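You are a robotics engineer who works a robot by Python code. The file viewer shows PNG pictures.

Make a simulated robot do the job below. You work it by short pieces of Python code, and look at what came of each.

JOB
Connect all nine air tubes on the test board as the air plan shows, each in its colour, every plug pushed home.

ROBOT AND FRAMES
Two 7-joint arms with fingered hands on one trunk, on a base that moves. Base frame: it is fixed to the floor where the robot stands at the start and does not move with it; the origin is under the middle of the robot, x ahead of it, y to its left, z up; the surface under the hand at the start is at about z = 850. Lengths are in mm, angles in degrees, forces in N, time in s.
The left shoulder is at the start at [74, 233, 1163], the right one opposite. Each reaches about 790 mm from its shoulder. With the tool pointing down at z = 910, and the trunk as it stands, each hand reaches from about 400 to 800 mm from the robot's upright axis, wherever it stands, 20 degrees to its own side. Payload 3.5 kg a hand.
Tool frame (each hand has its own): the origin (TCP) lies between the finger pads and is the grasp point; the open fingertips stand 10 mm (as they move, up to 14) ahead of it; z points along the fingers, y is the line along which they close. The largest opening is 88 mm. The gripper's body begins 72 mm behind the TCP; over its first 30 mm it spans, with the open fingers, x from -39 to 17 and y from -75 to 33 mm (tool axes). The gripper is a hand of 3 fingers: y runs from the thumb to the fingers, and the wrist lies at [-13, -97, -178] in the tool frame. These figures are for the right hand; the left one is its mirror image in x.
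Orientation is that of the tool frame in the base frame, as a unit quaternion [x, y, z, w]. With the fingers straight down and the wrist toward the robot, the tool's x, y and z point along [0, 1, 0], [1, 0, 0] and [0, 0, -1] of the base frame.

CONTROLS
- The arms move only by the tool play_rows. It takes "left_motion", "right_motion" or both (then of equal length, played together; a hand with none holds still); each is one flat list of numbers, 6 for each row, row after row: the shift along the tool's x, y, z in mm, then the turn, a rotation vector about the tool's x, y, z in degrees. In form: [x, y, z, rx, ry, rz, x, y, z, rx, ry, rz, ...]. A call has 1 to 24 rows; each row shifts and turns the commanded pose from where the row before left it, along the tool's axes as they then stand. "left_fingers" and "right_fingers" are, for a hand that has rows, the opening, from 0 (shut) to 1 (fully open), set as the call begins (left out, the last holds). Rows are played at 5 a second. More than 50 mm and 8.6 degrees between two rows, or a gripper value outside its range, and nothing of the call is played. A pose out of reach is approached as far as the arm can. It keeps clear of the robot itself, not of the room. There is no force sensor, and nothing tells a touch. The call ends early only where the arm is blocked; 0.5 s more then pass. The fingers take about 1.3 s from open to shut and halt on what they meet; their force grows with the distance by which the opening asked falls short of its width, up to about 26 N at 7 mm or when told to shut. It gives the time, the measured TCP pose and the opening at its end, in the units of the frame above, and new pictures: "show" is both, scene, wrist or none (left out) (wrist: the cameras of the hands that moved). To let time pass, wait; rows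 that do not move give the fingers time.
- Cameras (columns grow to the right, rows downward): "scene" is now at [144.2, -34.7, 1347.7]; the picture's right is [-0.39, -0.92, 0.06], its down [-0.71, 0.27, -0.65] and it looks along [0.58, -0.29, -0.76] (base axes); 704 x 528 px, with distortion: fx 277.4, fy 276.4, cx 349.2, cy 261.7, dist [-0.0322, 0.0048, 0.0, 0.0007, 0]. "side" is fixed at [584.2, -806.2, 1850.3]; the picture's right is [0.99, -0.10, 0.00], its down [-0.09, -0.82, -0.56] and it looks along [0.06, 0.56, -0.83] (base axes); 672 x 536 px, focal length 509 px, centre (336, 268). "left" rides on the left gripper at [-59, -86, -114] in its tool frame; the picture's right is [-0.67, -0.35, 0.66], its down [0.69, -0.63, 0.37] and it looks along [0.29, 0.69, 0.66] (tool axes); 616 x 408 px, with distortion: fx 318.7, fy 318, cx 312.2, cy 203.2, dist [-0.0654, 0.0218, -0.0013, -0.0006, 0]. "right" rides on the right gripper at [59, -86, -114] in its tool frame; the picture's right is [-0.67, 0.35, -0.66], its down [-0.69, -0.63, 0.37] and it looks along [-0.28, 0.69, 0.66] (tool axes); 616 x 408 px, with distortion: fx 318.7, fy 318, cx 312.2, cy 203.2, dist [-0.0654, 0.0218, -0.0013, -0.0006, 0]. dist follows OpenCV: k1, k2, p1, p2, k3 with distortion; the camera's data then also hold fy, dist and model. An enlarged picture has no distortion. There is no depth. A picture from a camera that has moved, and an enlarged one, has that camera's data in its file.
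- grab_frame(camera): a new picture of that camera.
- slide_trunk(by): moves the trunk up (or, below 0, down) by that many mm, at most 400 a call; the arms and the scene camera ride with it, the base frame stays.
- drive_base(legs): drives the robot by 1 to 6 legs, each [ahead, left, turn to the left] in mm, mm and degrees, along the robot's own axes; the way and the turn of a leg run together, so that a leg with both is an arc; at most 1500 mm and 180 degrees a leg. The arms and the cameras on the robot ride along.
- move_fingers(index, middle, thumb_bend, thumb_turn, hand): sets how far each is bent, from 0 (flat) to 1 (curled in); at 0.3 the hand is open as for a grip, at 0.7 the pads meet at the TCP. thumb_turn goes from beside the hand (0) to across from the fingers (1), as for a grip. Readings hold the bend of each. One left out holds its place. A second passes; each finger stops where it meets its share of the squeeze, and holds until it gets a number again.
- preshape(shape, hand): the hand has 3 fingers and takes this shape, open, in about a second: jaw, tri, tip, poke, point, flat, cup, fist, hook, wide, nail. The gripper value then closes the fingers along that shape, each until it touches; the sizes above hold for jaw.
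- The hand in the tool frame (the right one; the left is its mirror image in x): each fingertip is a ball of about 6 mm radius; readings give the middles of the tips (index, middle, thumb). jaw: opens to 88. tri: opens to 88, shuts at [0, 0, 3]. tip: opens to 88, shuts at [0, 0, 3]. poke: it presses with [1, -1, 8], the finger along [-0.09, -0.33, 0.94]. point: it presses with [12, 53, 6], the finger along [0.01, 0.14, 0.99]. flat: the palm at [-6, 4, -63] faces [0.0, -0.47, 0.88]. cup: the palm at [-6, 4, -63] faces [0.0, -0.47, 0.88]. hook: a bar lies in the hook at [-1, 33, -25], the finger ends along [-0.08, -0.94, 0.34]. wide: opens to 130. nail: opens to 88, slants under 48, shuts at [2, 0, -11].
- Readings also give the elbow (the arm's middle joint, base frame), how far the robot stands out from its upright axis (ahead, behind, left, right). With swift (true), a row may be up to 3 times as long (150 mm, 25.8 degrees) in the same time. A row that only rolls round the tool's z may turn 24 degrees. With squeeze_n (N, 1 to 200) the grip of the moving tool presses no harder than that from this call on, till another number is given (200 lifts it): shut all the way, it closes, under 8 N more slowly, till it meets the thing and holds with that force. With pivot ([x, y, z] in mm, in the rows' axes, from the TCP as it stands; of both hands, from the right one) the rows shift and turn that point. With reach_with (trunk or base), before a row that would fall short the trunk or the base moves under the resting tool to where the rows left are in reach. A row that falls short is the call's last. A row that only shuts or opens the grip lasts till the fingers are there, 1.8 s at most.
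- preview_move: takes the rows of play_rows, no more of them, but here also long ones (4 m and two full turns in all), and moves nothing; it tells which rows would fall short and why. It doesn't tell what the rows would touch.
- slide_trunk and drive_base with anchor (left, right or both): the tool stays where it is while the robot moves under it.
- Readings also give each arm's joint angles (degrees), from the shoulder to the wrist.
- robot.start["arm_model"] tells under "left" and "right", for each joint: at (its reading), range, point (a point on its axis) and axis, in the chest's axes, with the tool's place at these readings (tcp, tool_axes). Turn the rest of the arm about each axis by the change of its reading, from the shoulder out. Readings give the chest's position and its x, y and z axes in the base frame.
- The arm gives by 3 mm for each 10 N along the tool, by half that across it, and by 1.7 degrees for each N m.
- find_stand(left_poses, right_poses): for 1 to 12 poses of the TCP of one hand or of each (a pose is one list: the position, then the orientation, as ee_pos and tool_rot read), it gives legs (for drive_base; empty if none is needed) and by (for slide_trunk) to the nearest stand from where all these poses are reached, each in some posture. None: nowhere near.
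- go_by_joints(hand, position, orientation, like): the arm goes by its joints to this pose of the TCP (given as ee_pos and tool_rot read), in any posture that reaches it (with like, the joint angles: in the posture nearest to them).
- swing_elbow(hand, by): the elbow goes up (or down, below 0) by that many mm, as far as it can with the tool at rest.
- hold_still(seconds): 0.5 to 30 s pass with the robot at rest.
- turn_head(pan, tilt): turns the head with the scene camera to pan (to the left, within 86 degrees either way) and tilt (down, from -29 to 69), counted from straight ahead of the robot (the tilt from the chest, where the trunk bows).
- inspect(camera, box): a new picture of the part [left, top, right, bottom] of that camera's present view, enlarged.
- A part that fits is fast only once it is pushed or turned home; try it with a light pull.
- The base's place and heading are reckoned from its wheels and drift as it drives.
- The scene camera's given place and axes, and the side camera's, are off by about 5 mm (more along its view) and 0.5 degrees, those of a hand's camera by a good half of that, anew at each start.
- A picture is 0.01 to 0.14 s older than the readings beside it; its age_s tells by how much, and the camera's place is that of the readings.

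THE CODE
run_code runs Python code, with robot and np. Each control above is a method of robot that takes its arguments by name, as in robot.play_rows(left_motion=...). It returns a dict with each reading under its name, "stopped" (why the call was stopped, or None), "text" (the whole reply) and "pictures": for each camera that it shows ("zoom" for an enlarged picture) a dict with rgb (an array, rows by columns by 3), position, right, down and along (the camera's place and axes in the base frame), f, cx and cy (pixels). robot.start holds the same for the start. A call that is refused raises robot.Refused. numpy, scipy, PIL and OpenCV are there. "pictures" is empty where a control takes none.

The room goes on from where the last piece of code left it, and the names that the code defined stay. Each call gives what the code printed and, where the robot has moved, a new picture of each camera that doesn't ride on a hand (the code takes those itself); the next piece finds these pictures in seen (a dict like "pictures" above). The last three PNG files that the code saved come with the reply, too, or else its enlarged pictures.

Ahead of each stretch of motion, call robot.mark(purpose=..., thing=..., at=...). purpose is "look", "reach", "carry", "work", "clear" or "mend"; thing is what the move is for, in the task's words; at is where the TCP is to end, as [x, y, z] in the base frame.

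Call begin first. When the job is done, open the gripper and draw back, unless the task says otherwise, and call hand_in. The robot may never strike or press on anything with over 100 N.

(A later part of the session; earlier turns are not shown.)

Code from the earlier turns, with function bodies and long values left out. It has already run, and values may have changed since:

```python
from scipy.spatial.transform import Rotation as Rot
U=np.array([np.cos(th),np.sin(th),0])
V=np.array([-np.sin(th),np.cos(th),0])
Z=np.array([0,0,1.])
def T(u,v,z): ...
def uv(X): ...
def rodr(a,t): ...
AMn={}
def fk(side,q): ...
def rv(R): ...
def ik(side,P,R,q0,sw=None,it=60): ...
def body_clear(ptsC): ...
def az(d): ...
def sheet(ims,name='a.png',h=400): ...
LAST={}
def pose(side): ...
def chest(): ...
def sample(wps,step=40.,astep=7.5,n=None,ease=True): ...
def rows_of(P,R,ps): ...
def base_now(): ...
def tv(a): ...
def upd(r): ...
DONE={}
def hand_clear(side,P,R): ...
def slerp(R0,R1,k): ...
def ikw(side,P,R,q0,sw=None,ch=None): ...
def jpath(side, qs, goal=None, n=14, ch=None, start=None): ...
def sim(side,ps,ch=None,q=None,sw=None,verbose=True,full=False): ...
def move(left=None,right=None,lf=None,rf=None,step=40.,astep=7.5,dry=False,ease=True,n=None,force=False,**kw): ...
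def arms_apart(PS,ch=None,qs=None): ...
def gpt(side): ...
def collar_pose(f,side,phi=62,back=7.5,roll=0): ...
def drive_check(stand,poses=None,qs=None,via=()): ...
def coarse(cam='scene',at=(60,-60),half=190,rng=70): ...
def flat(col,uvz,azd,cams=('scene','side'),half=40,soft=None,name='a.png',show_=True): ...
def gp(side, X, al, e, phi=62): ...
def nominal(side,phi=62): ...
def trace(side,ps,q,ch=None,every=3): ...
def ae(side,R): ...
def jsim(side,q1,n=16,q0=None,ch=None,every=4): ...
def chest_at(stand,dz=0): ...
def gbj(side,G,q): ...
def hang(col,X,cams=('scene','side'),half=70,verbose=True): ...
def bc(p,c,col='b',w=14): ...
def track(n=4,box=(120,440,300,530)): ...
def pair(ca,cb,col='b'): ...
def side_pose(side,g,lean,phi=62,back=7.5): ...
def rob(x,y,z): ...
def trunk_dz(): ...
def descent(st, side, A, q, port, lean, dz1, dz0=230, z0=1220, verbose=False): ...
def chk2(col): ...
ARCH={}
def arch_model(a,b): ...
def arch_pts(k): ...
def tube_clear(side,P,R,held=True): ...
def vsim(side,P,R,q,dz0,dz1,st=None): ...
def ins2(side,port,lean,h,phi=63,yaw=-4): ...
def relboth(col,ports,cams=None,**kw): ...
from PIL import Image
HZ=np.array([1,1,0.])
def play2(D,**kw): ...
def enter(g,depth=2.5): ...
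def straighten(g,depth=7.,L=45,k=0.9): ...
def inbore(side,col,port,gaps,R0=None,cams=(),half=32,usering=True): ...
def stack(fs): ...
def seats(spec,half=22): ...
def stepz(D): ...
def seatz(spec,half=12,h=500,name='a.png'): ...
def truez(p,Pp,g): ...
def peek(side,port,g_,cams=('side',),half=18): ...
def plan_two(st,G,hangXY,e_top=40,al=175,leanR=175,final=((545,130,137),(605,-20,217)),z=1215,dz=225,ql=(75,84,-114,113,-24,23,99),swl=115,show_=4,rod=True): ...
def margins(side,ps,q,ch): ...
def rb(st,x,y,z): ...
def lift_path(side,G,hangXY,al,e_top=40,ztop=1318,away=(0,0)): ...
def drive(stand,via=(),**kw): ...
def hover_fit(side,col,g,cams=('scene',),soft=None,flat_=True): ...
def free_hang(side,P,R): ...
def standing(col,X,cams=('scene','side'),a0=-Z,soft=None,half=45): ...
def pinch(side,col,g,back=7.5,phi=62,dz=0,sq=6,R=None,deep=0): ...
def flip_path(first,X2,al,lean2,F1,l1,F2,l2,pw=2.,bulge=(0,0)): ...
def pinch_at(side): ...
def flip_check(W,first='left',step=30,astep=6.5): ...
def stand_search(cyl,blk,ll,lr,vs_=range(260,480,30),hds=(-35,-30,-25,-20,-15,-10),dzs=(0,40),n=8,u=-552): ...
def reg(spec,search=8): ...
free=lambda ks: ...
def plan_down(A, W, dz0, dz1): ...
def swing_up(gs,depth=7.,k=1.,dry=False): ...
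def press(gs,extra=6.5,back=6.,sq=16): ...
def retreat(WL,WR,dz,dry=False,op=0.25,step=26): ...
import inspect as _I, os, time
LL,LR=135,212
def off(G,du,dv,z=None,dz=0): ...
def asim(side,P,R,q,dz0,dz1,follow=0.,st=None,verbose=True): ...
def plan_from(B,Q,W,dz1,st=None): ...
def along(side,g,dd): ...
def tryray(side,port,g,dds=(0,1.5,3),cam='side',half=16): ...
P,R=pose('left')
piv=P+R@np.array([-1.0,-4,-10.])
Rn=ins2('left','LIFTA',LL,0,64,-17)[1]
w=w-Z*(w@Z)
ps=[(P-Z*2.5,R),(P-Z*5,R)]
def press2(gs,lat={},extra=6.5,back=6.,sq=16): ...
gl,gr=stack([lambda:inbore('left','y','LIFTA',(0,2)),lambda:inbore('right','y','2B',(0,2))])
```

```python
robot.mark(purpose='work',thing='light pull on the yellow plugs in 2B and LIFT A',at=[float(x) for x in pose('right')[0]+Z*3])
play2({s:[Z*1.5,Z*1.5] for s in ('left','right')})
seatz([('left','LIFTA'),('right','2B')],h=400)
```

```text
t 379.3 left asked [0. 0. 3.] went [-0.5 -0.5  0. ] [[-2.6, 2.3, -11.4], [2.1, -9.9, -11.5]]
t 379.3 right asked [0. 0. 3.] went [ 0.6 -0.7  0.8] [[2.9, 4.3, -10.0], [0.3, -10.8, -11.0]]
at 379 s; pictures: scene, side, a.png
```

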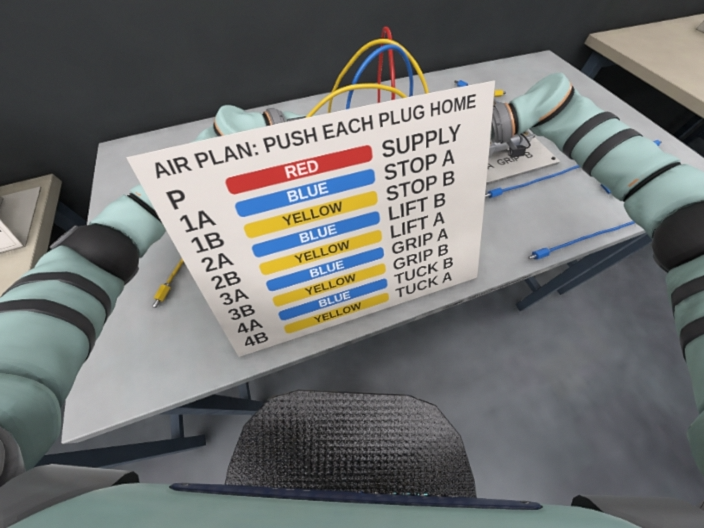

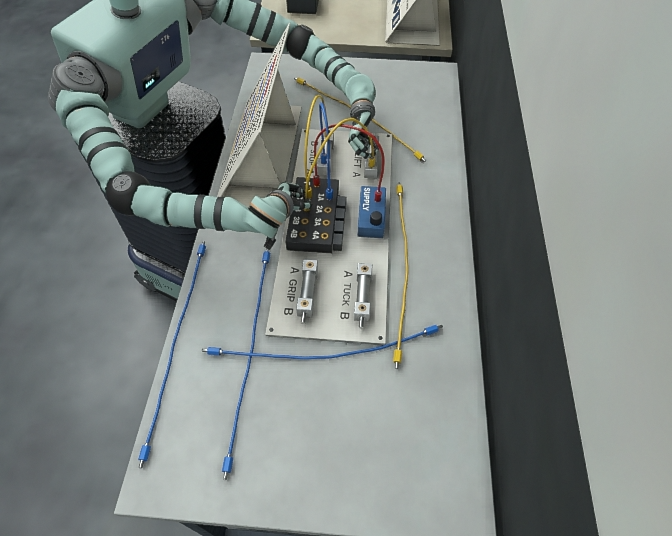

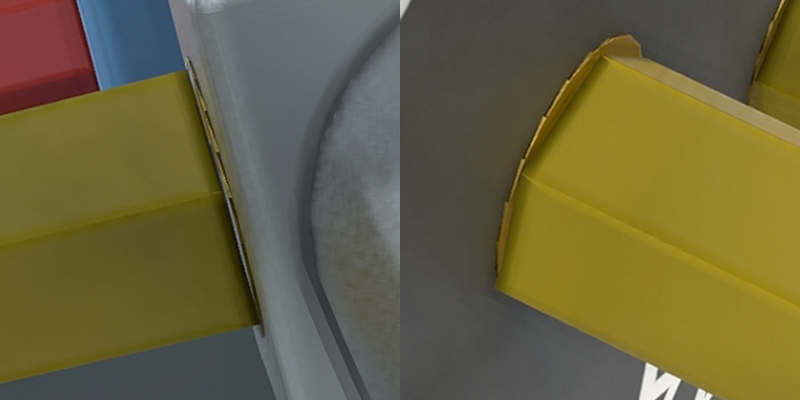

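```python
print(DONE, list(ARCH))
DONE['2B']='y';DONE['LIFTA']='y';arch_model('2B','LIFTA');print(list(ARCH),[ (k,arch_pts(k)[:,2].max().round()) for k in ARCH])
ims=[];GB={}
for nm,uvz,a_ in (('B1L',(-269,-93),90),('B1R',(-268,-572),270)):
    GB[nm]=flat('b',uvz,a_,cams=('side','scene'));ims.append(np.asarray(Image.open('a.png').convert('RGB')))
sheet(ims,'a.png',350)
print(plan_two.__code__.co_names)
```

```text
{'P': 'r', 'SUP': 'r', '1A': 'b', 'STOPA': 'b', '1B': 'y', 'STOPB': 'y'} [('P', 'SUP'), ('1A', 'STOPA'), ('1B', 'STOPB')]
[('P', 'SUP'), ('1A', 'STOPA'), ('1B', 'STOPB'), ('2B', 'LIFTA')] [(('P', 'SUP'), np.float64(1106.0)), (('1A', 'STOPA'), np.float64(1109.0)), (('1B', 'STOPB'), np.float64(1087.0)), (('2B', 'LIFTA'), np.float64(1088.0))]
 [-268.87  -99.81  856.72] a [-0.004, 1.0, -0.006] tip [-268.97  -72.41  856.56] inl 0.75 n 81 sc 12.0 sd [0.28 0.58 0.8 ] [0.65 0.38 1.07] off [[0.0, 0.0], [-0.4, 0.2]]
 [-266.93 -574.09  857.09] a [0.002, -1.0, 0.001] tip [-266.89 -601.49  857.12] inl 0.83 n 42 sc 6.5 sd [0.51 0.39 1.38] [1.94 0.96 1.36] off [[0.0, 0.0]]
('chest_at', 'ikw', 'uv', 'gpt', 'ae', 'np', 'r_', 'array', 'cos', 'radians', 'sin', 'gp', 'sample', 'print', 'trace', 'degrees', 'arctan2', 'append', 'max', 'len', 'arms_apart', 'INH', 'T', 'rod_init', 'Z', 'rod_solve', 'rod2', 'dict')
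at 379 s; pictures: a.png
```

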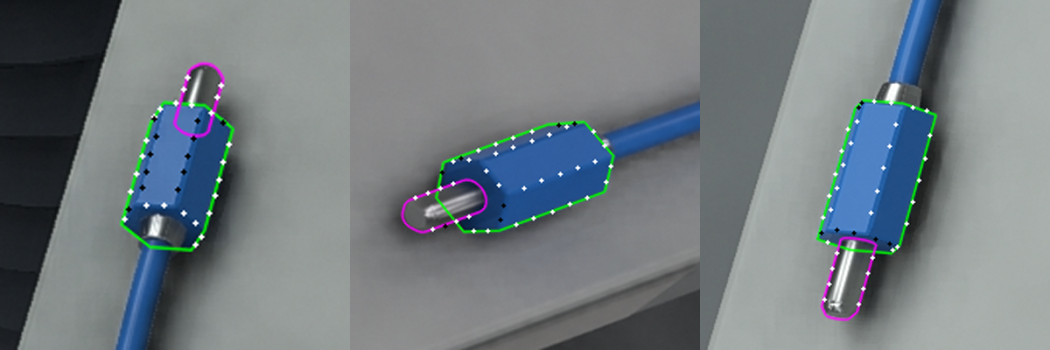

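```python
OTH={'left':'right','right':'left'}
def carry_pose(side,st,lean_rel=None,x=560,y=140,z=1200):
    s=1 if side=='left' else -1
    return gp(side,rb(st,x,s*y,z),(lean_rel or (150 if side=='left' else 222))+st[2],-90)
def plan_pick(side,g,st,HX,Q0,B0=None,al_rel=None,l2_rel=None,fin=None,e_top=39,away=(0,0),bulge=(-20,0),pw=1.8,verbose=True,dz=140,phi=62):
    o=OTH[side];hd=st[2];s=1 if side=='left' else -1;ch=chest_at(st,dz);al=(al_rel or 180+25*s)+hd;l2=(l2_rel or 180+43*s)+hd
    B0=B0 or {k:carry_pose(k,st) for k in OTH};fin=fin or {'left':((585,125,1215),146),'right':((585,-125,1212),226)}
    G=collar_pose(g,side,phi);out={};M={}
    ps=sample([B0[side],(G[0]+Z*110,G[1]),(G[0]+Z*30,G[1]),G],30,7);M['pick'],q=margins(side,ps,Q0[side],ch);qp=q.copy()
    LP=lift_path(side,G,HX,al,e_top,1312,away);M['lift'],q1=margins(side,sample([G]+LP,30,7),q,ch)
    X2=np.r_[HX,896.];G2=gp(o,X2,l2,-90,58);ps2=sample([B0[o],(G2[0]-G2[1][:,2]*70+Z*60,G2[1]),G2],30,7);M['second'],q2=margins(o,ps2,Q0[o],ch)
    W=flip_path(side,X2,al,l2,rb(st,*fin[side][0]),fin[side][1]+hd,rb(st,*fin[o][0]),fin[o][1]+hd,pw=pw,bulge=bulge)
    S0={side:LP[-1],o:G2};N=max(len(sample([S0[k]]+W[k],30,6.5)) for k in W);PS={k:sample([S0[k]]+W[k],30,6.5,N) for k in W}
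    M['flip1'],qa=margins(side,PS[side],q1,ch);M['flip2'],qb=margins(o,PS[o],q2,ch);ap=arms_apart(PS,ch,{side:q1,o:q2})
    if verbose:
        for k in M: print('  ',k,M[k])
        print('   q pick',qp.round(),'top',q1.round(),'second',q2.round(),'end',qa.round(),qb.round(),'apart %.0f'%ap)
    sc=min(min(m['lim']*3,m['q6']*3,m['stand'],m['body']*0.6,100-m['err']*30,m['elb']*2,(120-m['q6max'])*3) for m in M.values())
    return dict(sc=min(sc,ap),G=G,LP=LP,G2=G2,W=W,al=al,l2=l2,M=M,q={side:qa,o:qb},qtop=q1,q2=q2,qp=qp)
Q0={'left':np.array([66,57,-48,84,-69,55,45.]),'right':np.array([70,52,-53,70,-60,77,16.])}
res=[]
for u in (-640,-700,-760):
  for v in (-60,-150,-240):
    for h_ in (-15,0,15):
        st_=(u,v,h_)
        for HX in ((-240,-170),(-240,-250)):
            try: r=plan_pick('right',GB['B1L'],st_,HX,Q0,verbose=False)
            except Exception as e: continue
            res.append((round(r['sc']),st_,HX))
for x in sorted(res)[::-1][:10]: print(x)
b=sorted(res)[-1];_=plan_pick('right',GB['B1L'],b[1],b[2],Q0)
```

```text
(-51, (-760, -60, -15), (-240, -170))
(-57, (-760, -150, -15), (-240, -250))
(-87, (-700, -240, -15), (-240, -170))
(-87, (-700, -240, -15), (-240, -250))
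(-90, (-760, -240, 0), (-240, -170))
(-90, (-760, -240, 0), (-240, -250))
(-96, (-700, -60, -15), (-240, -170))
(-96, (-700, -60, -15), (-240, -250))
(-96, (-760, -60, 0), (-240, -170))
(-102, (-700, -150, -15), (-240, -170))
   pick {'lim': 0, 'q6': -17, 'q6max': 65, 'stand': 150, 'body': 171, 'err': 0, 'elb': 59}
   lift {'lim': 3, 'q6': -14, 'q6max': 116, 'stand': 151, 'body': 177, 'err': 0, 'elb': 18}
   second {'lim': 42, 'q6': 50, 'q6max': 61, 'stand': 13, 'body': 172, 'err': 0, 'elb': 44}
   flip1 {'lim': 30, 'q6': 50, 'q6max': 106, 'stand': 280, 'body': 192, 'err': 0, 'elb': 32}
   flip2 {'lim': 45, 'q6': 46, 'q6max': 60, 'stand': 16, 'body': 176, 'err': 0, 'elb': 48}
   q pick [  77.    9. -125.   59.   -3.  -13.  168.] top [ 98.  16. -93.  18. -35. 116. 127.] second [ 47.  21. -55.  44. -66.  61.  -4.] end [ 76.  51. -67.  63. -47.  74.   9.] [ 65.  52. -49.  76. -66.  60.  35.] apart 148
at 379 s; pictures: none, as the robot has not moved
```

```python
print(AMn['right']['lim'].round().tolist())
stt=(-700,-150,0)
for loc in ((400,-100),(480,-200),(480,0),(560,-100)):
  print(loc)
  for pa in (30,60,90,120,150,180,210):
    X=T(*rb(stt,*loc,857.5));g_=dict(X=X,a=az(pa));G=collar_pose(g_,'right');B0=carry_pose('right',stt)
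    m,q=margins('right',sample([B0,(G[0]+Z*110,G[1]),G],30,7),Q0['right'],chest_at(stt,140));print('   ',pa,m,q.round())
```

```text
[[-66.0, 170.0], [-23.0, 147.0], [-147.0, 147.0], [2.0, 144.0], [-164.0, 164.0], [-164.0, 164.0], [-172.0, 172.0]]
(400, -100)
    30 {'lim': 0, 'q6': 70, 'q6max': 103, 'stand': 243, 'body': 103, 'err': 0, 'elb': 77} [  86.    9. -138.  100. -164.   87.    5.]
    60 {'lim': 0, 'q6': -96, 'q6max': 64, 'stand': 287, 'body': 113, 'err': 0, 'elb': 79} [ 48.  42. -97. 107.  20. -81. 172.]
    90 {'lim': 0, 'q6': -47, 'q6max': 65, 'stand': 301, 'body': 173, 'err': 0, 'elb': 79} [  68.   44. -121.  101.   -6.  -44.  172.]
    120 {'lim': 0, 'q6': -5, 'q6max': 65, 'stand': 282, 'body': 239, 'err': 0, 'elb': 79} [  60.   48. -104.   87.  -53.    1.  165.]
    150 {'lim': 34, 'q6': 46, 'q6max': 66, 'stand': 257, 'body': 230, 'err': 0, 'elb': 65} [ 52.  39. -83.  65. -61.  48. 118.]
    180 {'lim': 32, 'q6': 66, 'q6max': 84, 'stand': 238, 'body': 183, 'err': 0, 'elb': 34} [ 60.  20. -89.  34. -67.  84.  78.]
    210 {'lim': 0, 'q6': 68, 'q6max': 117, 'stand': 224, 'body': 128, 'err': 34, 'elb': 2} [  69.    9. -110.   25.  -60.  100.   51.]
(480, -200)
    30 {'lim': 0, 'q6': 67, 'q6max': 102, 'stand': 305, 'body': 189, 'err': 5, 'elb': 72} [  87.   20. -147.   93. -164.   67.    9.]
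    60 {'lim': 9, 'q6': -62, 'q6max': 65, 'stand': 316, 'body': 218, 'err': 0, 'elb': 78} [ 53.  52. -98.  94.  14. -53. 163.]
    90 {'lim': 0, 'q6': -17, 'q6max': 66, 'stand': 316, 'body': 261, 'err': 0, 'elb': 78} [  62.   53. -110.   82.  -29.  -15.  172.]
    120 {'lim': 20, 'q6': 33, 'q6max': 66, 'stand': 316, 'body': 248, 'err': 0, 'elb': 59} [ 47.  46. -77.  59. -52.  36. 129.]
    150 {'lim': 15, 'q6': 64, 'q6max': 84, 'stand': 316, 'body': 198, 'err': 11, 'elb': 17} [ 56.  33. -83.  32. -54.  72.  90.]
    180 {'lim': 0, 'q6': 68, 'q6max': 125, 'stand': 316, 'body': 173, 'err': 67, 'elb': 2} [ 65.  26. -97.  25. -53.  93.  63.]
    210 {'lim': 0, 'q6': 69, 'q6max': 146, 'stand': 316, 'body': 161, 'err': 109, 'elb': 2} [  73.   18. -109.   25.  -57.  103.   42.]
(480, 0)
    30 {'lim': 9, 'q6': 70, 'q6max': 98, 'stand': 121, 'body': 155, 'err': 0, 'elb': 71} [  80.    2. -125.   71. -155.   83.  -20.]
    60 {'lim': 0, 'q6': -89, 'q6max': 64, 'stand': 169, 'body': 169, 'err': 0, 'elb': 79} [  63.   22. -102.   82.   33.  -72.  172.]
    90 {'lim': 0, 'q6': -37, 'q6max': 65, 'stand': 197, 'body': 204, 'err': 0, 'elb': 78} [  76.   23. -123.   78.    7.  -34.  172.]
    120 {'lim': 0, 'q6': 4, 'q6max': 65, 'stand': 183, 'body': 205, 'err': 0, 'elb': 60} [  65.   26. -102.   60.  -41.   11.  156.]
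    150 {'lim': 4, 'q6': 55, 'q6max': 71, 'stand': 158, 'body': 132, 'err': 15, 'elb': 6} [ 62.   2. -81.   6. -57.  71.  96.]
    180 {'lim': 0, 'q6': 66, 'q6max': 115, 'stand': 138, 'body': 129, 'err': 80, 'elb': 2} [ 68.  -2. -98.   2. -50.  93.  71.]
    210 {'lim': 0, 'q6': 68, 'q6max': 130, 'stand': 124, 'body': 126, 'err': 141, 'elb': 2} [  78.    3. -104.   25.  -50.   94.   60.]
(560, -100)
    30 {'lim': 3, 'q6': 71, 'q6max': 103, 'stand': 195, 'body': 190, 'err': 0, 'elb': 62} [  73.   17. -117.   66. -161.   72.  -29.]
    60 {'lim': 12, 'q6': -62, 'q6max': 65, 'stand': 239, 'body': 218, 'err': 0, 'elb': 72} [  64.   31. -103.   72.   28.  -49.  160.]
    90 {'lim': 0, 'q6': -12, 'q6max': 66, 'stand': 289, 'body': 222, 'err': 0, 'elb': 59} [  69.   31. -115.   59.  -14.   -8.  168.]
    120 {'lim': 0, 'q6': 38, 'q6max': 66, 'stand': 279, 'body': 152, 'err': 7, 'elb': 2} [ 60.   9. -72.   2. -53.  58. 109.]
    150 {'lim': 4, 'q6': 64, 'q6max': 93, 'stand': 259, 'body': 166, 'err': 75, 'elb': 6} [ 64.  12. -85.   6. -49.  79.  87.]
    180 {'lim': 0, 'q6': 68, 'q6max': 118, 'stand': 242, 'body': 161, 'err': 139, 'elb': 2} [ 71.   8. -95.   2. -51. 100.  63.]
    210 {'lim': 0, 'q6': 69, 'q6max': 131, 'stand': 229, 'body': 154, 'err': 193, 'elb': 2} [  79.   13. -100.   25.  -53.   98.   52.]
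at 379 s; pictures: none, as the robot has not moved
```

```python
def score(r):
    M=r['M'];s=min(min(m['lim']*4+10,m['stand'],m['body']*0.5,100-m['err']*30,m['elb']*2,(125-m['q6max'])*3) for m in M.values())
    if min(q[5] for q in r['q'].values())<25: s-=100
    return s
res=[];t0=time.time()
for u in (-620,-680,-740):
  for v in (40,120,200):
    for h_ in (-30,-20,-10):
        st_=(u,v,h_)
        for HX in ((-245,-200),):
            for alr in (155,140):
                try: r=plan_pick('right',GB['B1L'],st_,HX,Q0,al_rel=alr,l2_rel=150,verbose=False)
                except Exception as e: print(e);continue
                res.append((round(score(r)),st_,HX,alr))
print(time.time()-t0)
for x in sorted(res)[::-1][:10]: print(x)
for b in sorted(res)[::-1][:2]:_=plan_pick('right',GB['B1L'],b[1],b[2],Q0,al_rel=b[3],l2_rel=150)
```

```text
60.39460778236389
(10, (-680, 120, -30), (-245, -200), 155)
(10, (-680, 120, -30), (-245, -200), 140)
(10, (-680, 40, -30), (-245, -200), 155)
(10, (-680, 40, -30), (-245, -200), 140)
(10, (-740, 40, -10), (-245, -200), 140)
(10, (-740, 40, -20), (-245, -200), 140)
(10, (-740, 40, -30), (-245, -200), 140)
(-9, (-740, 40, -10), (-245, -200), 155)
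(-530, (-740, 120, -30), (-245, -200), 140)
(-680, (-740, 40, -30), (-245, -200), 155)
   pick {'lim': 0, 'q6': -1, 'q6max': 65, 'stand': 150, 'body': 204, 'err': 0, 'elb': 64}
   lift {'lim': 10, 'q6': 5, 'q6max': 119, 'stand': 151, 'body': 211, 'err': 0, 'elb': 30}
   second {'lim': 35, 'q6': 19, 'q6max': 49, 'stand': 26, 'body': 139, 'err': 0, 'elb': 48}
   flip1 {'lim': 35, 'q6': 57, 'q6max': 113, 'stand': 294, 'body': 219, 'err': 0, 'elb': 39}
   flip2 {'lim': 36, 'q6': 26, 'q6max': 60, 'stand': 24, 'body': 144, 'err': 0, 'elb': 52}
   q pick [  67.   25. -108.   64.  -38.    6.  160.] top [ 95.  29. -87.  30. -44. 119. 124.] second [ 46.  12. -55.  48. -71.  35.  20.] end [ 74.  51. -63.  63. -51.  75.  11.] [ 65.  53. -50.  76. -66.  60.  35.] apart 157
   pick {'lim': 0, 'q6': -1, 'q6max': 65, 'stand': 150, 'body': 204, 'err': 0, 'elb': 64}
   lift {'lim': 10, 'q6': 5, 'q6max': 83, 'stand': 151, 'body': 211, 'err': 0, 'elb': 57}
   second {'lim': 35, 'q6': 19, 'q6max': 49, 'stand': 26, 'body': 139, 'err': 0, 'elb': 48}
   flip1 {'lim': 21, 'q6': 52, 'q6max': 82, 'stand': 286, 'body': 226, 'err': 0, 'elb': 60}
   flip2 {'lim': 36, 'q6': 26, 'q6max': 60, 'stand': 25, 'body': 143, 'err': 0, 'elb': 51}
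   q pick [  67.   25. -108.   64.  -38.    6.  160.] top [ 92.  43. -81.  57. -33.  83. 148.] second [ 46.  12. -55.  48. -71.  35.  20.] end [ 74.  51. -64.  63. -51.  75.  11.] [ 65.  53. -50.  76. -66.  60.  35.] apart 154
at 379 s; pictures: none, as the robot has not moved
```

```python
for st_ in ((-680,100,-30),(-660,100,-35),(-640,140,-40),(-620,100,-35)):
    ch=chest_at(st_,140);G=collar_pose(GB['B1L'],'right');print(st_,'local',(rodr(Z,-np.radians(st_[2]))[:2,:2]@(uv(G[0])[:2]-st_[:2])).round())
    for sw in (30,45,60,75,90,105):
        pc,Rc=ch;q,e=ik('right',Rc.T@(G[0]-pc),Rc.T@G[1],np.array([60,30,-90,64,-50,20,150.]),sw,120);print('   ',sw,q.round(),round(e,1),round(body_clear(fk('right',q)[2])))
```

```text
(-680, 100, -30) local [468.  18.]
    30 [  30.    9.  -33.   65. -143.   55.  166.] 0.0 99
    45 [  35.   15.  -45.   65. -133.   47.  172.] 10.7 130
    60 [  41.   20.  -58.   65. -123.   38.  172.] 41.2 156
    75 [  48.   23.  -72.   65. -113.   29.  172.] 68.9 177
    90 [  56.   25.  -85.   65. -101.   20.  172.] 90.9 192
    105 [ 63.  25. -99.  65. -85.  10. 172.] 94.2 199
(-660, 100, -35) local [448.  48.]
    30 [  31.    7.  -36.   64. -142.   56.  164.] 0.0 92
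    45 [  36.   13.  -48.   65. -132.   48.  172.] 3.2 122
    60 [  42.   18.  -61.   65. -121.   39.  172.] 32.6 149
    75 [  49.   21.  -74.   65. -111.   29.  172.] 58.5 169
    90 [ 57.  22. -87.  65. -98.  20. 172.] 77.4 184
    105 [  65.   21. -101.   65.  -80.   10.  172.] 73.4 191
(-640, 140, -40) local [452.  43.]
    30 [  34.    7.  -34.   60. -137.   59.  154.] 0.3 96
    45 [  38.   12.  -47.   60. -125.   51.  161.] 0.0 124
    60 [  44.   17.  -60.   60. -113.   42.  167.] 0.2 148
    75 [ 50.  20. -73.  60. -99.  33. 171.] 0.0 168
    90 [ 57.  21. -86.  61. -81.  24. 171.] 0.0 181
    105 [  64.   21. -100.   61.  -54.   15.  161.] 0.1 189
(-620, 100, -35) local [415.  25.]
    30 [  24.   12.  -36.   76. -146.   59.  166.] 0.0 95
    45 [  30.   18.  -48.   77. -137.   50.  172.] 18.1 129
    60 [  37.   24.  -61.   77. -129.   40.  172.] 55.7 156
    75 [  45.   27.  -74.   77. -122.   30.  172.] 94.3 178
    90 [  55.   29.  -87.   76. -116.   20.  172.] 136.6 193
    105 [  64.   27. -101.   76. -114.   10.  172.] 190.6 203
at 379 s; pictures: none, as the robot has not moved
```

```python
def best_post(side,G,ch,seeds,sws=(75,90,100,110,120)):
    pc,Rc=ch;lim=AMn[side]['lim'];best=None
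    for sw in sws:
        for q0 in seeds:
            q,e=ik(side,Rc.T@(G[0]-pc),Rc.T@G[1],np.array(q0,float),sw,100)
            if e>0.7: continue
            m=min(np.minimum(q-lim[:,0],lim[:,1]-q).min(),25)+min(q[5],25)*0.6-abs(sw-90)*0.05
            if best is None or m>best[0]: best=(m,q,sw)
    return best
def plan_pick(side,g,st,HX,Q0,B0=None,al_rel=None,l2_rel=None,fin=None,e_top=39,away=(0,0),bulge=(-20,0),pw=1.8,verbose=True,dz=140,phi=62,quickfail=False):
    o=OTH[side];hd=st[2];s=1 if side=='left' else -1;ch=chest_at(st,dz);al=(al_rel or 180+25*s)+hd;l2=(l2_rel or 180+43*s)+hd
    B0=B0 or {k:carry_pose(k,st) for k in OTH};fin=fin or {'left':((585,125,1215),146),'right':((585,-125,1212),226)}
    G=collar_pose(g,side,phi);M={};bp=best_post(side,G,ch,[[60,25,-90,60,-55,20,140]])
    if bp is None: return None
    M['pick'],q=margins(side,[G],bp[1],ch);qp=q.copy()
    X2=np.r_[HX,896.];G2=gp(o,X2,l2,-90,58);ps2=sample([B0[o],(G2[0]-G2[1][:,2]*70+Z*60,G2[1]),G2],40,9);M['second'],q2=margins(o,ps2,Q0[o],ch)
    if quickfail and (M['second']['err']>1 or M['second']['stand']<15): return None
    LP=lift_path(side,G,HX,al,e_top,1312,away);M['lift'],q1=margins(side,sample([G]+LP,40,9),q,ch)
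    W=flip_path(side,X2,al,l2,rb(st,*fin[side][0]),fin[side][1]+hd,rb(st,*fin[o][0]),fin[o][1]+hd,pw=pw,bulge=bulge)
    S0={side:LP[-1],o:G2};N=max(len(sample([S0[k]]+W[k],40,9)) for k in W);PS={k:sample([S0[k]]+W[k],40,9,N) for k in W}
    M['flip1'],qa=margins(side,PS[side],q1,ch);M['flip2'],qb=margins(o,PS[o],q2,ch)
    if verbose:
        for k in M: print('  ',k,M[k])
        print('   q pick',qp.round(),bp[2],'top',q1.round(),'second',q2.round(),'end',qa.round(),qb.round(),'apart %.0f'%arms_apart(PS,ch,{side:q1,o:q2}))
    return dict(G=G,LP=LP,G2=G2,W=W,al=al,l2=l2,M=M,q={side:qa,o:qb},qtop=q1,q2=q2,qp=qp)
def score(r):
    M=r['M'];s=min(min(m['lim']*2.5+10,m['stand']*1.3,m['body']*0.5,100-m['err']*30,m['elb']*2,(125-m['q6max'])*3,m['q6']*2+30) for m in M.values())
    if min(q[5] for q in r['q'].values())<25: s-=100
    return s
res=[];t0=time.time()
for u in (-630,-660,-690):
  for v in (100,140,180):
    for h_ in (-42,-35,-28):
        st_=(u,v,h_)
        for HX in ((-245,-200),(-250,-240)):
            r=plan_pick('right',GB['B1L'],st_,HX,Q0,al_rel=145,l2_rel=150,verbose=False,quickfail=True)
            if r: res.append((round(score(r)),st_,HX))
print(time.time()-t0)
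for x in sorted(res)[::-1][:8]: print(x)
for b in sorted(res)[::-1][:2]:_=plan_pick('right',GB['B1L'],b[1],b[2],Q0,al_rel=145,l2_rel=150)
```

```text
33.326319217681885
(46, (-690, 100, -35), (-250, -240))
(40, (-690, 140, -28), (-245, -200))
(34, (-660, 100, -35), (-250, -240))
(32, (-690, 100, -28), (-250, -240))
(31, (-660, 140, -35), (-250, -240))
(31, (-690, 100, -42), (-250, -240))
(30, (-690, 100, -28), (-245, -200))
(27, (-630, 180, -42), (-250, -240))
   pick {'lim': 33, 'q6': 10, 'q6max': 10, 'stand': 150, 'body': 176, 'err': 0, 'elb': 54}
   second {'lim': 36, 'q6': 26, 'q6max': 49, 'stand': 42, 'body': 146, 'err': 0, 'elb': 44}
   lift {'lim': 32, 'q6': 8, 'q6max': 101, 'stand': 152, 'body': 186, 'err': 0, 'elb': 34}
   flip1 {'lim': 36, 'q6': 45, 'q6max': 96, 'stand': 312, 'body': 211, 'err': 0, 'elb': 42}
   flip2 {'lim': 38, 'q6': 32, 'q6max': 60, 'stand': 43, 'body': 152, 'err': 0, 'elb': 48}
   q pick [  71.   13. -114.   54.   -8.   10.  135.] 120 top [ 100.   29. -104.   34.  -17.  101.  132.] second [ 47.  13. -52.  44. -69.  41.  13.] end [ 81.  53. -77.  63. -38.  72.   6.] [ 65.  52. -49.  76. -67.  60.  35.] apart 151
   pick {'lim': 36, 'q6': 8, 'q6max': 8, 'stand': 150, 'body': 210, 'err': 0, 'elb': 61}
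   second {'lim': 25, 'q6': 19, 'q6max': 49, 'stand': 35, 'body': 120, 'err': 0, 'elb': 32}
   lift {'lim': 36, 'q6': 7, 'q6max': 105, 'stand': 151, 'body': 218, 'err': 0, 'elb': 39}
   flip1 {'lim': 34, 'q6': 48, 'q6max': 100, 'stand': 290, 'body': 228, 'err': 0, 'elb': 47}
   flip2 {'lim': 28, 'q6': 27, 'q6max': 60, 'stand': 31, 'body': 127, 'err': 0, 'elb': 38}
   q pick [  68.   27. -111.   61.   -3.    8.  127.] 120 top [ 100.   37. -107.   39.  -18.  105.  127.] second [ 52.   2. -51.  32. -69.  39.  10.] end [ 82.  53. -79.  63. -35.  71.   4.] [ 65.  53. -50.  76. -66.  60.  35.] apart 159
at 379 s; pictures: none, as the robot has not moved
```

```python
stn=base_now()
def back(side,d,up=0,du=0,dv=0):
    P,R=pose(side);h=R[:,2]*HZ;h/=np.linalg.norm(h);return (P-h*d+Z*up+U*du+V*dv,R)
CL=carry_pose('left',stn,150,560,150,1190);CR=carry_pose('right',stn,228,560,140,1190);print(uv(CL[0]),uv(CR[0]))
WL=[back('left',16,12),back('left',22,70,10,10),(T(100,215,1125),slerp(pose('left')[1],CL[1],.6)),CL]
WR=[back('right',16,12),back('right',18,70,4,-14),(T(-30,-5,1135),slerp(pose('right')[1],CR[1],.6)),CR]
retreat(WL,WR,0,dry=True)
PS=move(left=WL,right=WR,dry=True,step=26)
for s in PS: asim(s,*PS[s][-1],margins(s,PS[s],LAST[s+'_joint angles'],chest())[1],trunk_dz(),140)
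```

```text
[  26.23  305.6  1187.54] [ -80.15   52.71 1187.54]
sim left rows 15 stand 70 table 34 board 13 lim 46 body 244 err 0.0 dq 5 (part 14) q [ 84.  75. -41.  98. -67.  61.  62.] sw 74
sim right rows 15 stand 41 table 78 board 14 lim 56 body 266 err 0.3 dq 7 (part 14) q [ 88.  67. -45.  83. -59.  81.  35.] sw 72
arms apart 174
left {'2B': [14, 16, 15, 16, 21]}
right {'1B': [23, 32, 37, 44, 51], '2B': [9, 17, 19, 23, 28]}
sim left rows 15 stand 70 table 34 board 13 lim 46 body 244 err 0.0 dq 5 (part 14) q [ 84.  75. -41.  98. -67.  61.  62.] sw 74
sim right rows 15 stand 41 table 78 board 14 lim 56 body 266 err 0.3 dq 7 (part 14) q [ 88.  67. -45.  83. -59.  81.  35.] sw 72
arms apart 174
asim left stand 117 err 0.3 lim 48 body 285 [ 58.  59. -48.  87. -65.  52.  40.]
asim right stand 71 err 0.2 lim 63 body 271 [ 65.  52. -53.  69. -60.  78.  12.]
at 379 s; pictures: none, as the robot has not moved
```

```python
robot.mark(purpose='clear',thing='yellow tube (2B to LIFT A)',at=[float(x) for x in CR[0]])
retreat(WL,WR,0)
seatz([('side','2B'),('side','LIFTA'),('side','P'),('side','SUP'),('side','1A'),('side','1B')],half=22,h=300)
```

```text
sim left rows 15 stand 70 table 34 board 13 lim 46 body 244 err 0.0 dq 5 (part 14) q [ 84.  75. -41.  98. -67.  61.  62.] sw 74
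sim right rows 15 stand 41 table 78 board 14 lim 56 body 266 err 0.3 dq 7 (part 14) q [ 88.  67. -45.  83. -59.  81.  35.] sw 72
arms apart 174
left {'2B': [14, 16, 15, 16, 21]}
right {'1B': [23, 32, 37, 44, 51], '2B': [9, 17, 19, 23, 28]}
left t 383.8 at [  25.37  305.25 1185.3 ] miss [-0.91 -0.19 -2.24] 0.28 deg grip 22.2 q [ 83  75 -40  99 -68  60  63] elbow [-115.  717. 1164.]
right t 383.8 at [ -79.42   52.54 1185.5 ] miss [ 0.68 -0.3  -2.04] 0.14 deg grip 22.8 q [ 88  68 -45  84 -59  81  35] elbow [-438. -136. 1165.]
at 384 s; pictures: scene, side, a.png
```

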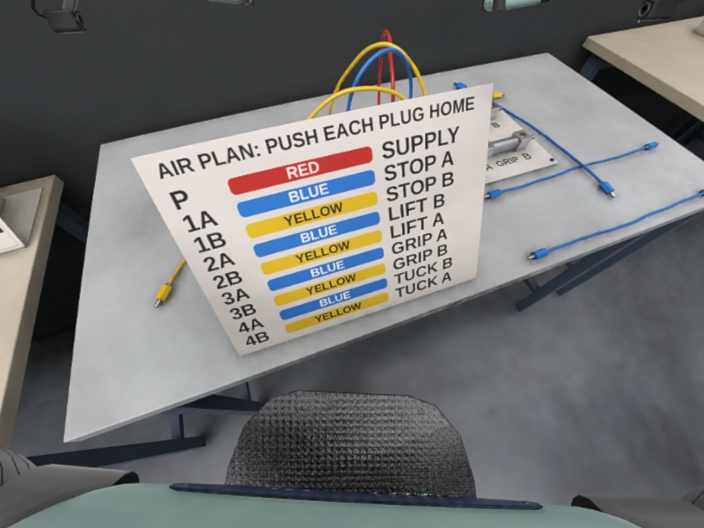

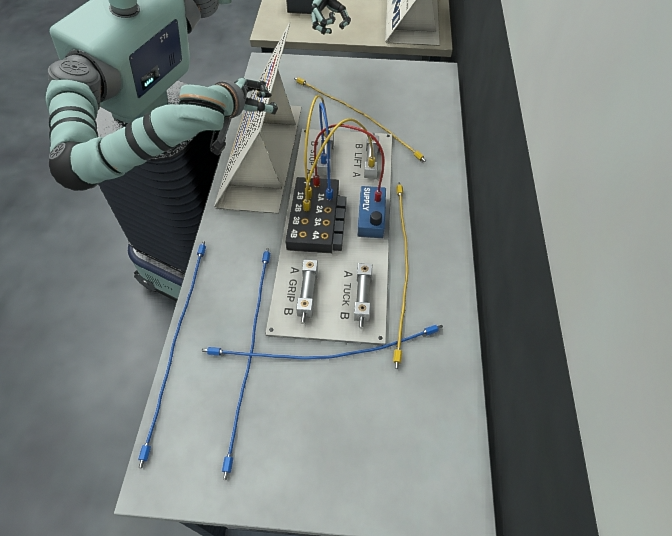

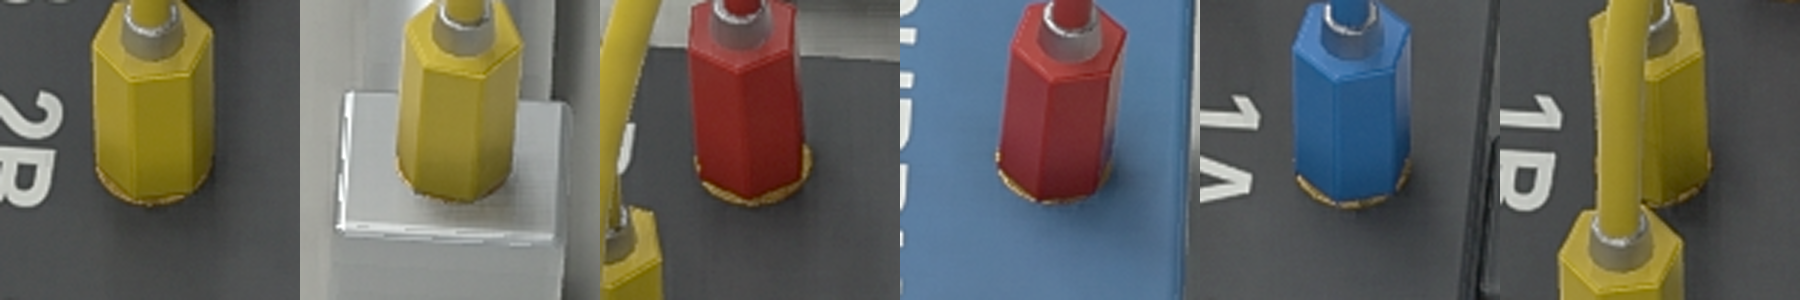

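```python
SP=(-690,110,-33)
G=collar_pose(GB['B1L'],'right')
robot.mark(purpose='reach',thing='blue tube for 2A to LIFT B',at=[float(x) for x in G[0]])
r=upd(robot.slide_trunk(by=140-trunk_dz(),anchor='both'));print(r.get('stopped'),trunk_dz())
o=drive_check(SP)
if min(o['left'][0],o['right'][0])>35:
    r=drive(SP);print(r.get('stopped'))
    coarse('scene',at=(60,-100),half=260,rng=45)
    o=reg({'scene':free(['2A','3A','3B','4A','4B','GRIPA','GRIPB','TUCKA','TUCKB'])})
    print(base_now())
```

```text
None 140.0
drive [[-4.0, -155.0, -5.0], [11.0, -155.0, -5.0]] stand/board/lowest {'left': (53, 245, 1168), 'right': (70, 257, 1170)}
t 390.4 base [-693.25  104.69  -33.  ] L [-142.5   -83.54 1186.9 ] R [-294.34 -311.17 1187.  ]
None
coarse: score 3.3 turn -1.0 du -1 dv -2
base [-690.25  107.2   -32.94] new obs 8 max res 0.12
[('scene', '3A'), ('scene', '3B'), ('scene', '4A'), ('scene', '4B'), ('scene', 'GRIPA'), ('scene', 'GRIPB'), ('scene', 'TUCKA'), ('scene', 'TUCKB')] ZB 895.37 [-139.33  -80.51 1186.9 ] [-290.95 -308.28 1187.  ]
[-690.25  107.2   -32.94]
at 390 s; pictures: scene, side, 1296_zoom.png, 1297_zoom.png, 1298_zoom.png
```

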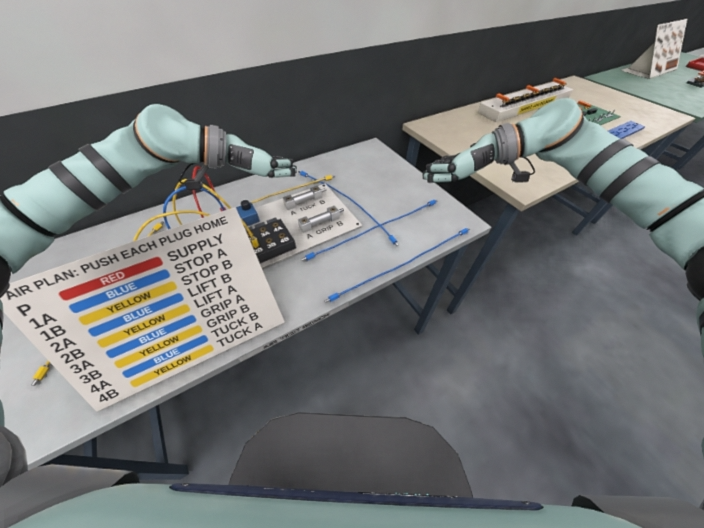

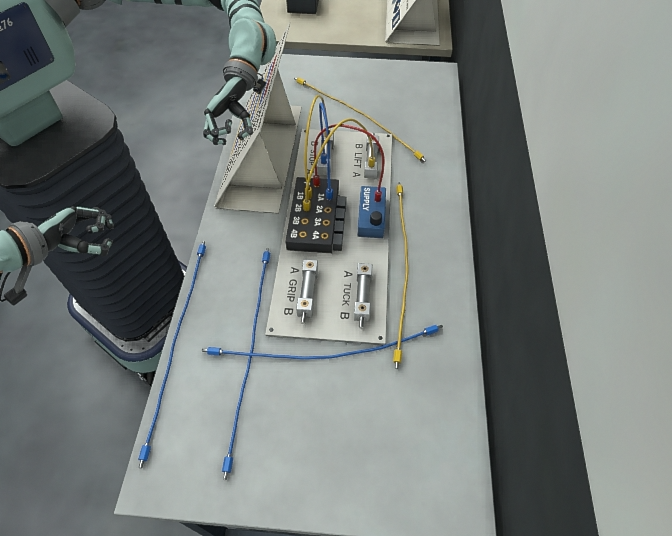

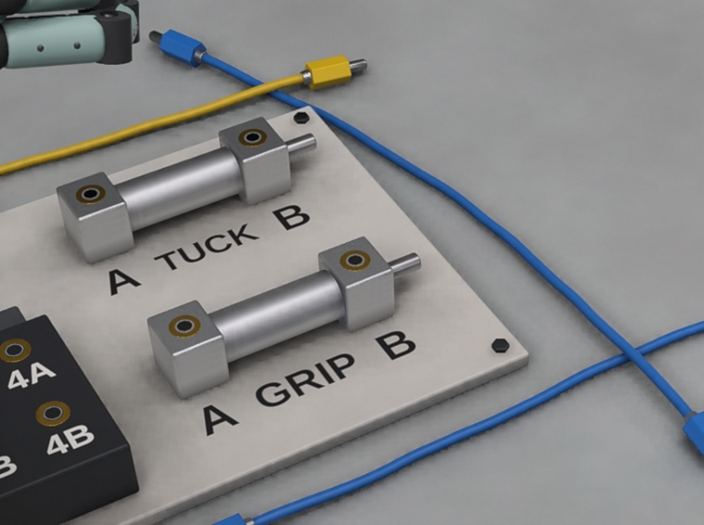

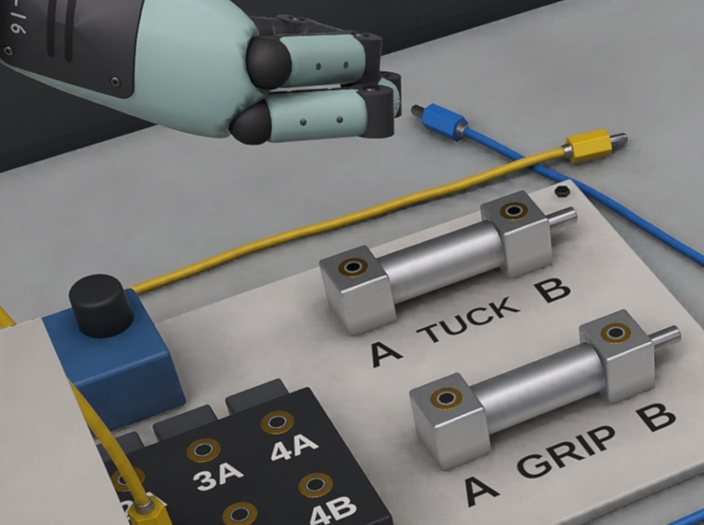

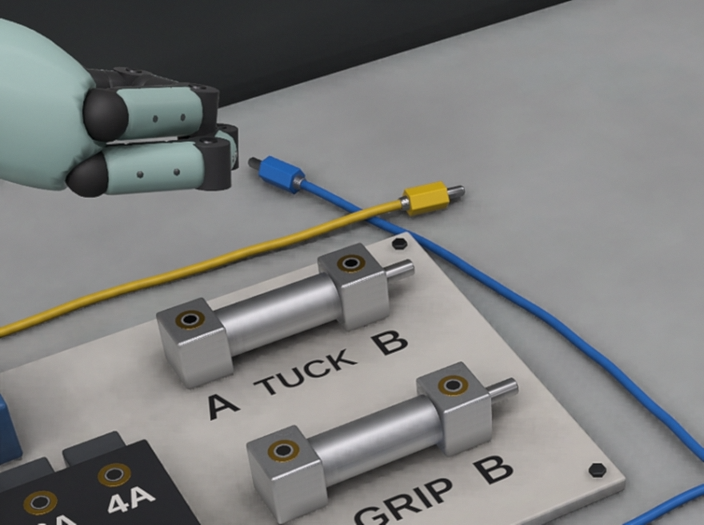

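```python
st=tuple(base_now());hd=st[2]
g=flat('b',(-269,-100),90,cams=('scene','side'))
G=collar_pose(g,'right');H=(G[0]+Z*30,G[1]);print(uv(G[0]))
q0=np.array(LAST['right_joint angles'])
for sw in (100,110,120):
    q1=ikw('right',*H,np.array([70,20,-110,58,-20,10,140.]),sw)
    ps=jpath('right',[q0,q1],goal=H,n=16);PS=sample([pose('right')]+ps,35,7.5)
    m,q=margins('right',PS,q0,chest());print(sw,q1.round(),m,q.round(),len(PS),arms_apart({'right':PS}));print('   down',margins('right',sample([H,G],10),q,chest()))
ps=sample([pose('right'),(G[0]+Z*120,G[1]),H],35,7.5);m,q=margins('right',ps,q0,chest());print(m,q.round(),len(ps));trace('right',ps,q0)
```

```text
[-269.1   -99.82  856.99] a [-0.003, 1.0, -0.01] tip [-269.18  -72.42  856.73] inl 0.72 n 76 sc 8.2 sd [0.46 0.35 0.89] [0.85 0.49 1.21] off [[0.0, 0.0], [0.2, 0.2]]
[-266.05 -117.94  848.28]
ik miss 113.7
100 [ 67.  26. -93.  69. -97.  18. 172.] {'lim': 0, 'q6': 2, 'q6max': 73, 'stand': 151, 'body': 207, 'err': 0, 'elb': 70} [  79.   23. -115.   70.  -38.    2.  172.] 19 202.1853007499473
   down ({'lim': 0, 'q6': 2, 'q6max': 5, 'stand': 150, 'body': 198, 'err': 0, 'elb': 64}, array([  72.63,   20.65, -110.61,   63.58,  -41.27,    4.55,  167.81]))
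ik miss 112.9
110 [  72.   25. -102.   69.  -85.   11.  172.] {'lim': 0, 'q6': 2, 'q6max': 73, 'stand': 151, 'body': 207, 'err': 0, 'elb': 70} [  79.   23. -115.   70.  -38.    2.  172.] 19 194.42342288901125
   down ({'lim': 0, 'q6': 2, 'q6max': 5, 'stand': 150, 'body': 198, 'err': 0, 'elb': 64}, array([  72.63,   20.65, -110.61,   63.58,  -41.27,    4.55,  167.81]))
ik miss 59.8
120 [  77.   24. -112.   70.  -59.    4.  172.] {'lim': 0, 'q6': 2, 'q6max': 74, 'stand': 151, 'body': 207, 'err': 0, 'elb': 70} [  79.   23. -115.   70.  -38.    2.  172.] 19 178.18204014849658
   down ({'lim': 0, 'q6': 2, 'q6max': 5, 'stand': 150, 'body': 198, 'err': 0, 'elb': 64}, array([  72.63,   20.65, -110.6 ,   63.58,  -41.27,    4.55,  167.81]))
{'lim': 0, 'q6': -1, 'q6max': 72, 'stand': 150, 'body': 207, 'err': 0, 'elb': 70} [  79.   23. -115.   70.  -31.    1.  165.] 23
   0 [-290. -302. 1187.] [ 66  56 -52  77 -58  72  21] sw 79 lim 67 stand 368 body 277 e 0
   3 [-285. -266. 1183.] [ 67  57 -56  87 -58  55  55] sw 82 lim 57 stand 332 body 279 e 0
   6 [-281. -236. 1174.] [ 73  58 -65  94 -61  40  90] sw 89 lim 50 stand 301 body 272 e 0
   9 [-278. -207. 1160.] [ 83  58 -79  98 -66  28 127] sw 99 lim 45 stand 271 body 260 e 0
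   12 [-274. -177. 1136.] [ 95  53 -96  99 -70  18 165] sw 112 lim 7 stand 240 body 245 e 0
   15 [-270. -145. 1091.] [ 107   42 -118   96  -39    5  172] sw 132 lim 0 stand 202 body 224 e 0
   18 [-266. -119.  997.] [  99   30 -122   88  -23    0  172] sw 135 lim 0 stand 161 body 214 e 0
   21 [-266. -118.  895.] [  82   24 -117   73  -29    0  166] sw 126 lim 6 stand 150 body 210 e 0
   22 [-266. -118.  878.] [  79   23 -115   70  -31    1  165] sw 124 lim 7 stand 151 body 207 e 0
at 390 s; pictures: a.png
```

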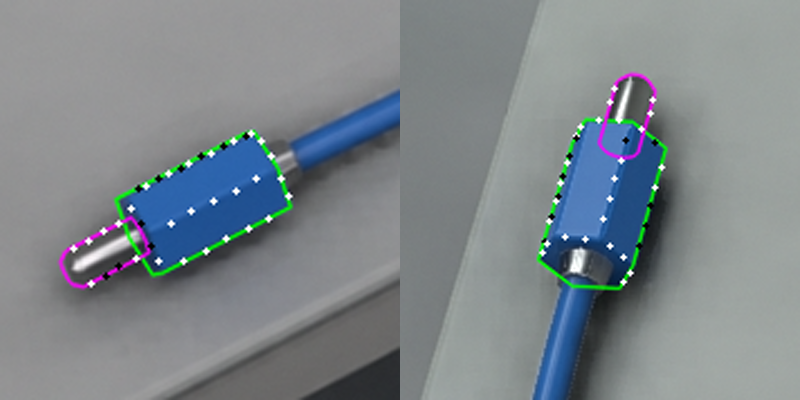

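```python
def turned(G,side,deg,up=0):
    piv=G[0]+G[1]@gpt(side);Q=rodr(Z,np.radians(deg));return (piv+Q@(G[0]-piv)+Z*up,Q@G[1])
for phi in (56,62,68):
  for sk in (0,5,9):
    G=turned(collar_pose(g,'right',phi),'right',sk);H=turned(G,'right',6,30)
    ps=sample([pose('right'),turned(G,'right',35,130),H],35,7.5);m,q=margins('right',ps,q0,chest());m2,q2=margins('right',sample([H,G],8),q,chest())
    print(phi,sk,'lim',m['lim'],'q6',m['q6'],q.round(),'| lim',m2['lim'],m2['q6'],q2.round(),len(ps))
```

```text
56 0 lim 10 q6 26 [ 63.  24. -87.  62. -65.  26. 162.] | lim 3 18 [ 60.  22. -90.  60. -66.  18. 169.] 22
56 5 lim 21 q6 34 [ 62.  22. -83.  57. -64.  34. 151.] | lim 16 27 [ 59.  21. -84.  55. -64.  27. 156.] 21
56 9 lim 29 q6 40 [ 62.  20. -81.  53. -64.  40. 143.] | lim 25 34 [ 58.  19. -81.  51. -64.  34. 147.] 21
62 0 lim 0 q6 15 [  71.   24. -101.   66.  -61.   15.  172.] | lim 0 5 [  72.   21. -110.   64.  -46.    5.  172.] 21
62 5 lim 9 q6 27 [ 65.  24. -90.  62. -70.  27. 163.] | lim 1 19 [ 64.  22. -93.  60. -72.  19. 171.] 21
62 9 lim 19 q6 33 [ 64.  22. -86.  59. -69.  33. 153.] | lim 13 26 [ 62.  20. -88.  57. -70.  26. 159.] 20
68 0 lim 0 q6 3 [  82.   21. -118.   70.  -42.    3.  172.] | lim 0 -4 [  81.   17. -124.   67.  -31.   -4.  172.] 20
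68 5 lim 0 q6 15 [  75.   23. -106.   67.  -63.   15.  172.] | lim 0 4 [  77.   19. -116.   64.  -46.    4.  172.] 20
68 9 lim 6 q6 26 [ 68.  23. -93.  64. -76.  26. 166.] | lim 0 14 [  70.   20. -104.   61.  -65.   14.  172.] 20
at 390 s; pictures: none, as the robot has not moved
```

```python
G=turned(collar_pose(g,'right',56),'right',4);H=turned(G,'right',3,30)
Wp=[turned(G,'right',32,130),H];move(right=Wp+[G],dry=True,step=35)
move(right=Wp,step=35)
g1=hover_fit('right','b',g,cams=('scene','side'));print(tv(g1['X']-g['X']))
```

```text
sim right rows 22 stand 139 table -0 board 138 lim 12 body 184 err 0.0 dq 10 (part 9) q [ 59.  21. -85.  56. -65.  25. 158.] sw 91
right t 395.8 at [-266.71 -118.83  877.7 ] miss [-0.62 -2.08 -0.88] 0.30 deg grip 22.8 q [ 63  25 -87  63 -65  27 161] elbow [-595. -296. 1163.]
 [-268.96  -99.58  857.4 ] a [-0.003, 1.0, -0.005] tip [-269.04  -72.18  857.27] inl 0.93 n 71 sc 18.6 sd [0.33 0.28 0.55] [1.19 0.67 0.99] off [[0.0, 0.0], [0.2, 0.2], [0.2, 0.1]]
[0.14 0.25 0.41]
at 396 s; pictures: scene, side, a.png
```

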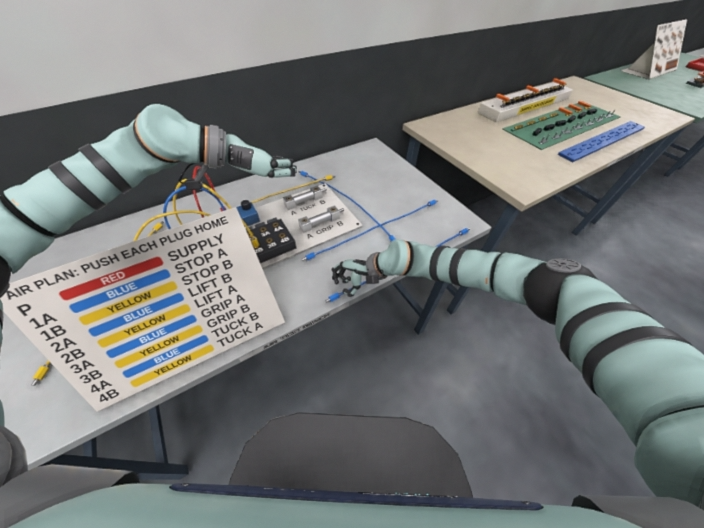

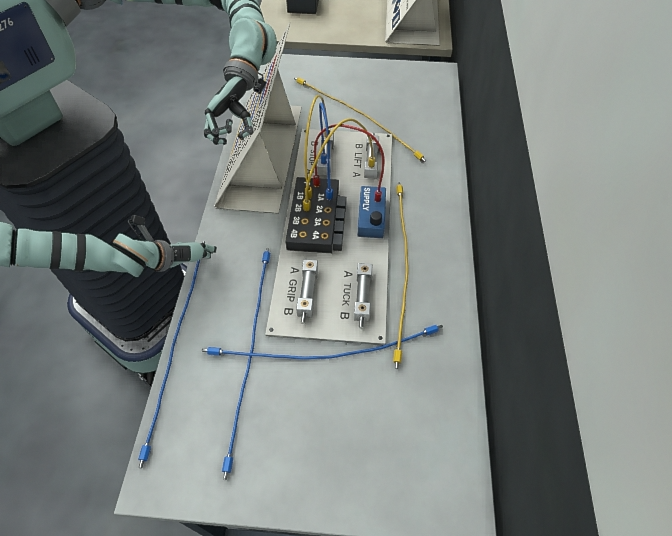

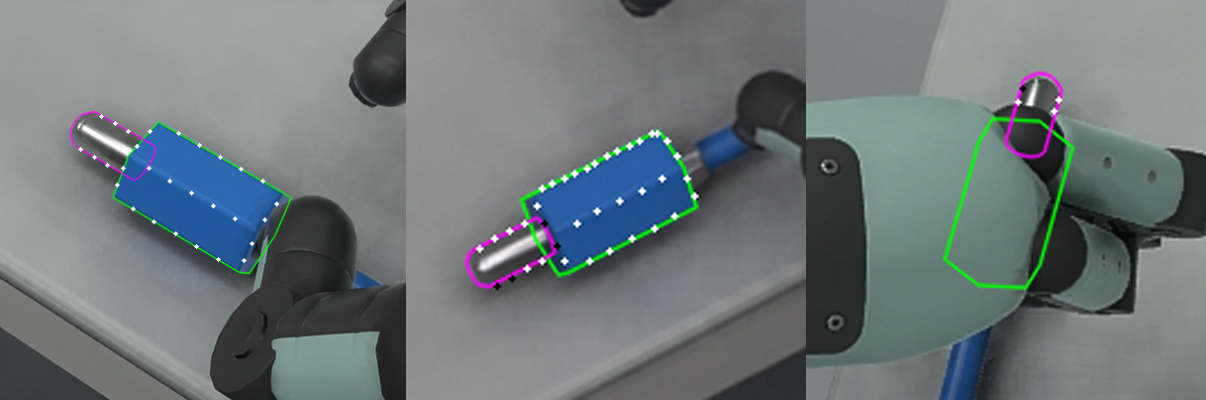

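```python
G=turned(collar_pose(g1,'right',56),'right',3)
gR=pinch('right','b',g1,R=G[1],dz=0.8)
```

```text
right t 396.9 at [-265.78 -114.49  849.8 ] miss [0.69 2.   0.09] 0.15 deg grip 22.8 q [ 60  22 -87  59 -64  22 162] elbow [-596. -287. 1144.]
[[2.9, 5.2, -10.4], [-7.8, -3.2, -44.0], [2.2, -10.4, -11.3]]
 [-269.93  -98.9   857.78] a [-0.039, 0.999, -0.022] tip [-271.01  -71.52  857.17] inl 1.00 n 29 sc 13.0 sd [0.43 0.38 0.6 ] [0.33 1.92 1.23] off [[0.0, 0.0]]
  centre [19.09 -3.25  1.97] phi 55.3 yaw 0.8 off-flat -25 tips in plug [[-4.1, 7.8, -20.2], [4.9, -5.0, -21.5]] inl 1.00 n 29
  tube at [  1.8  -3.6 -10. ]
at 399 s; pictures: scene, side, a.png
```

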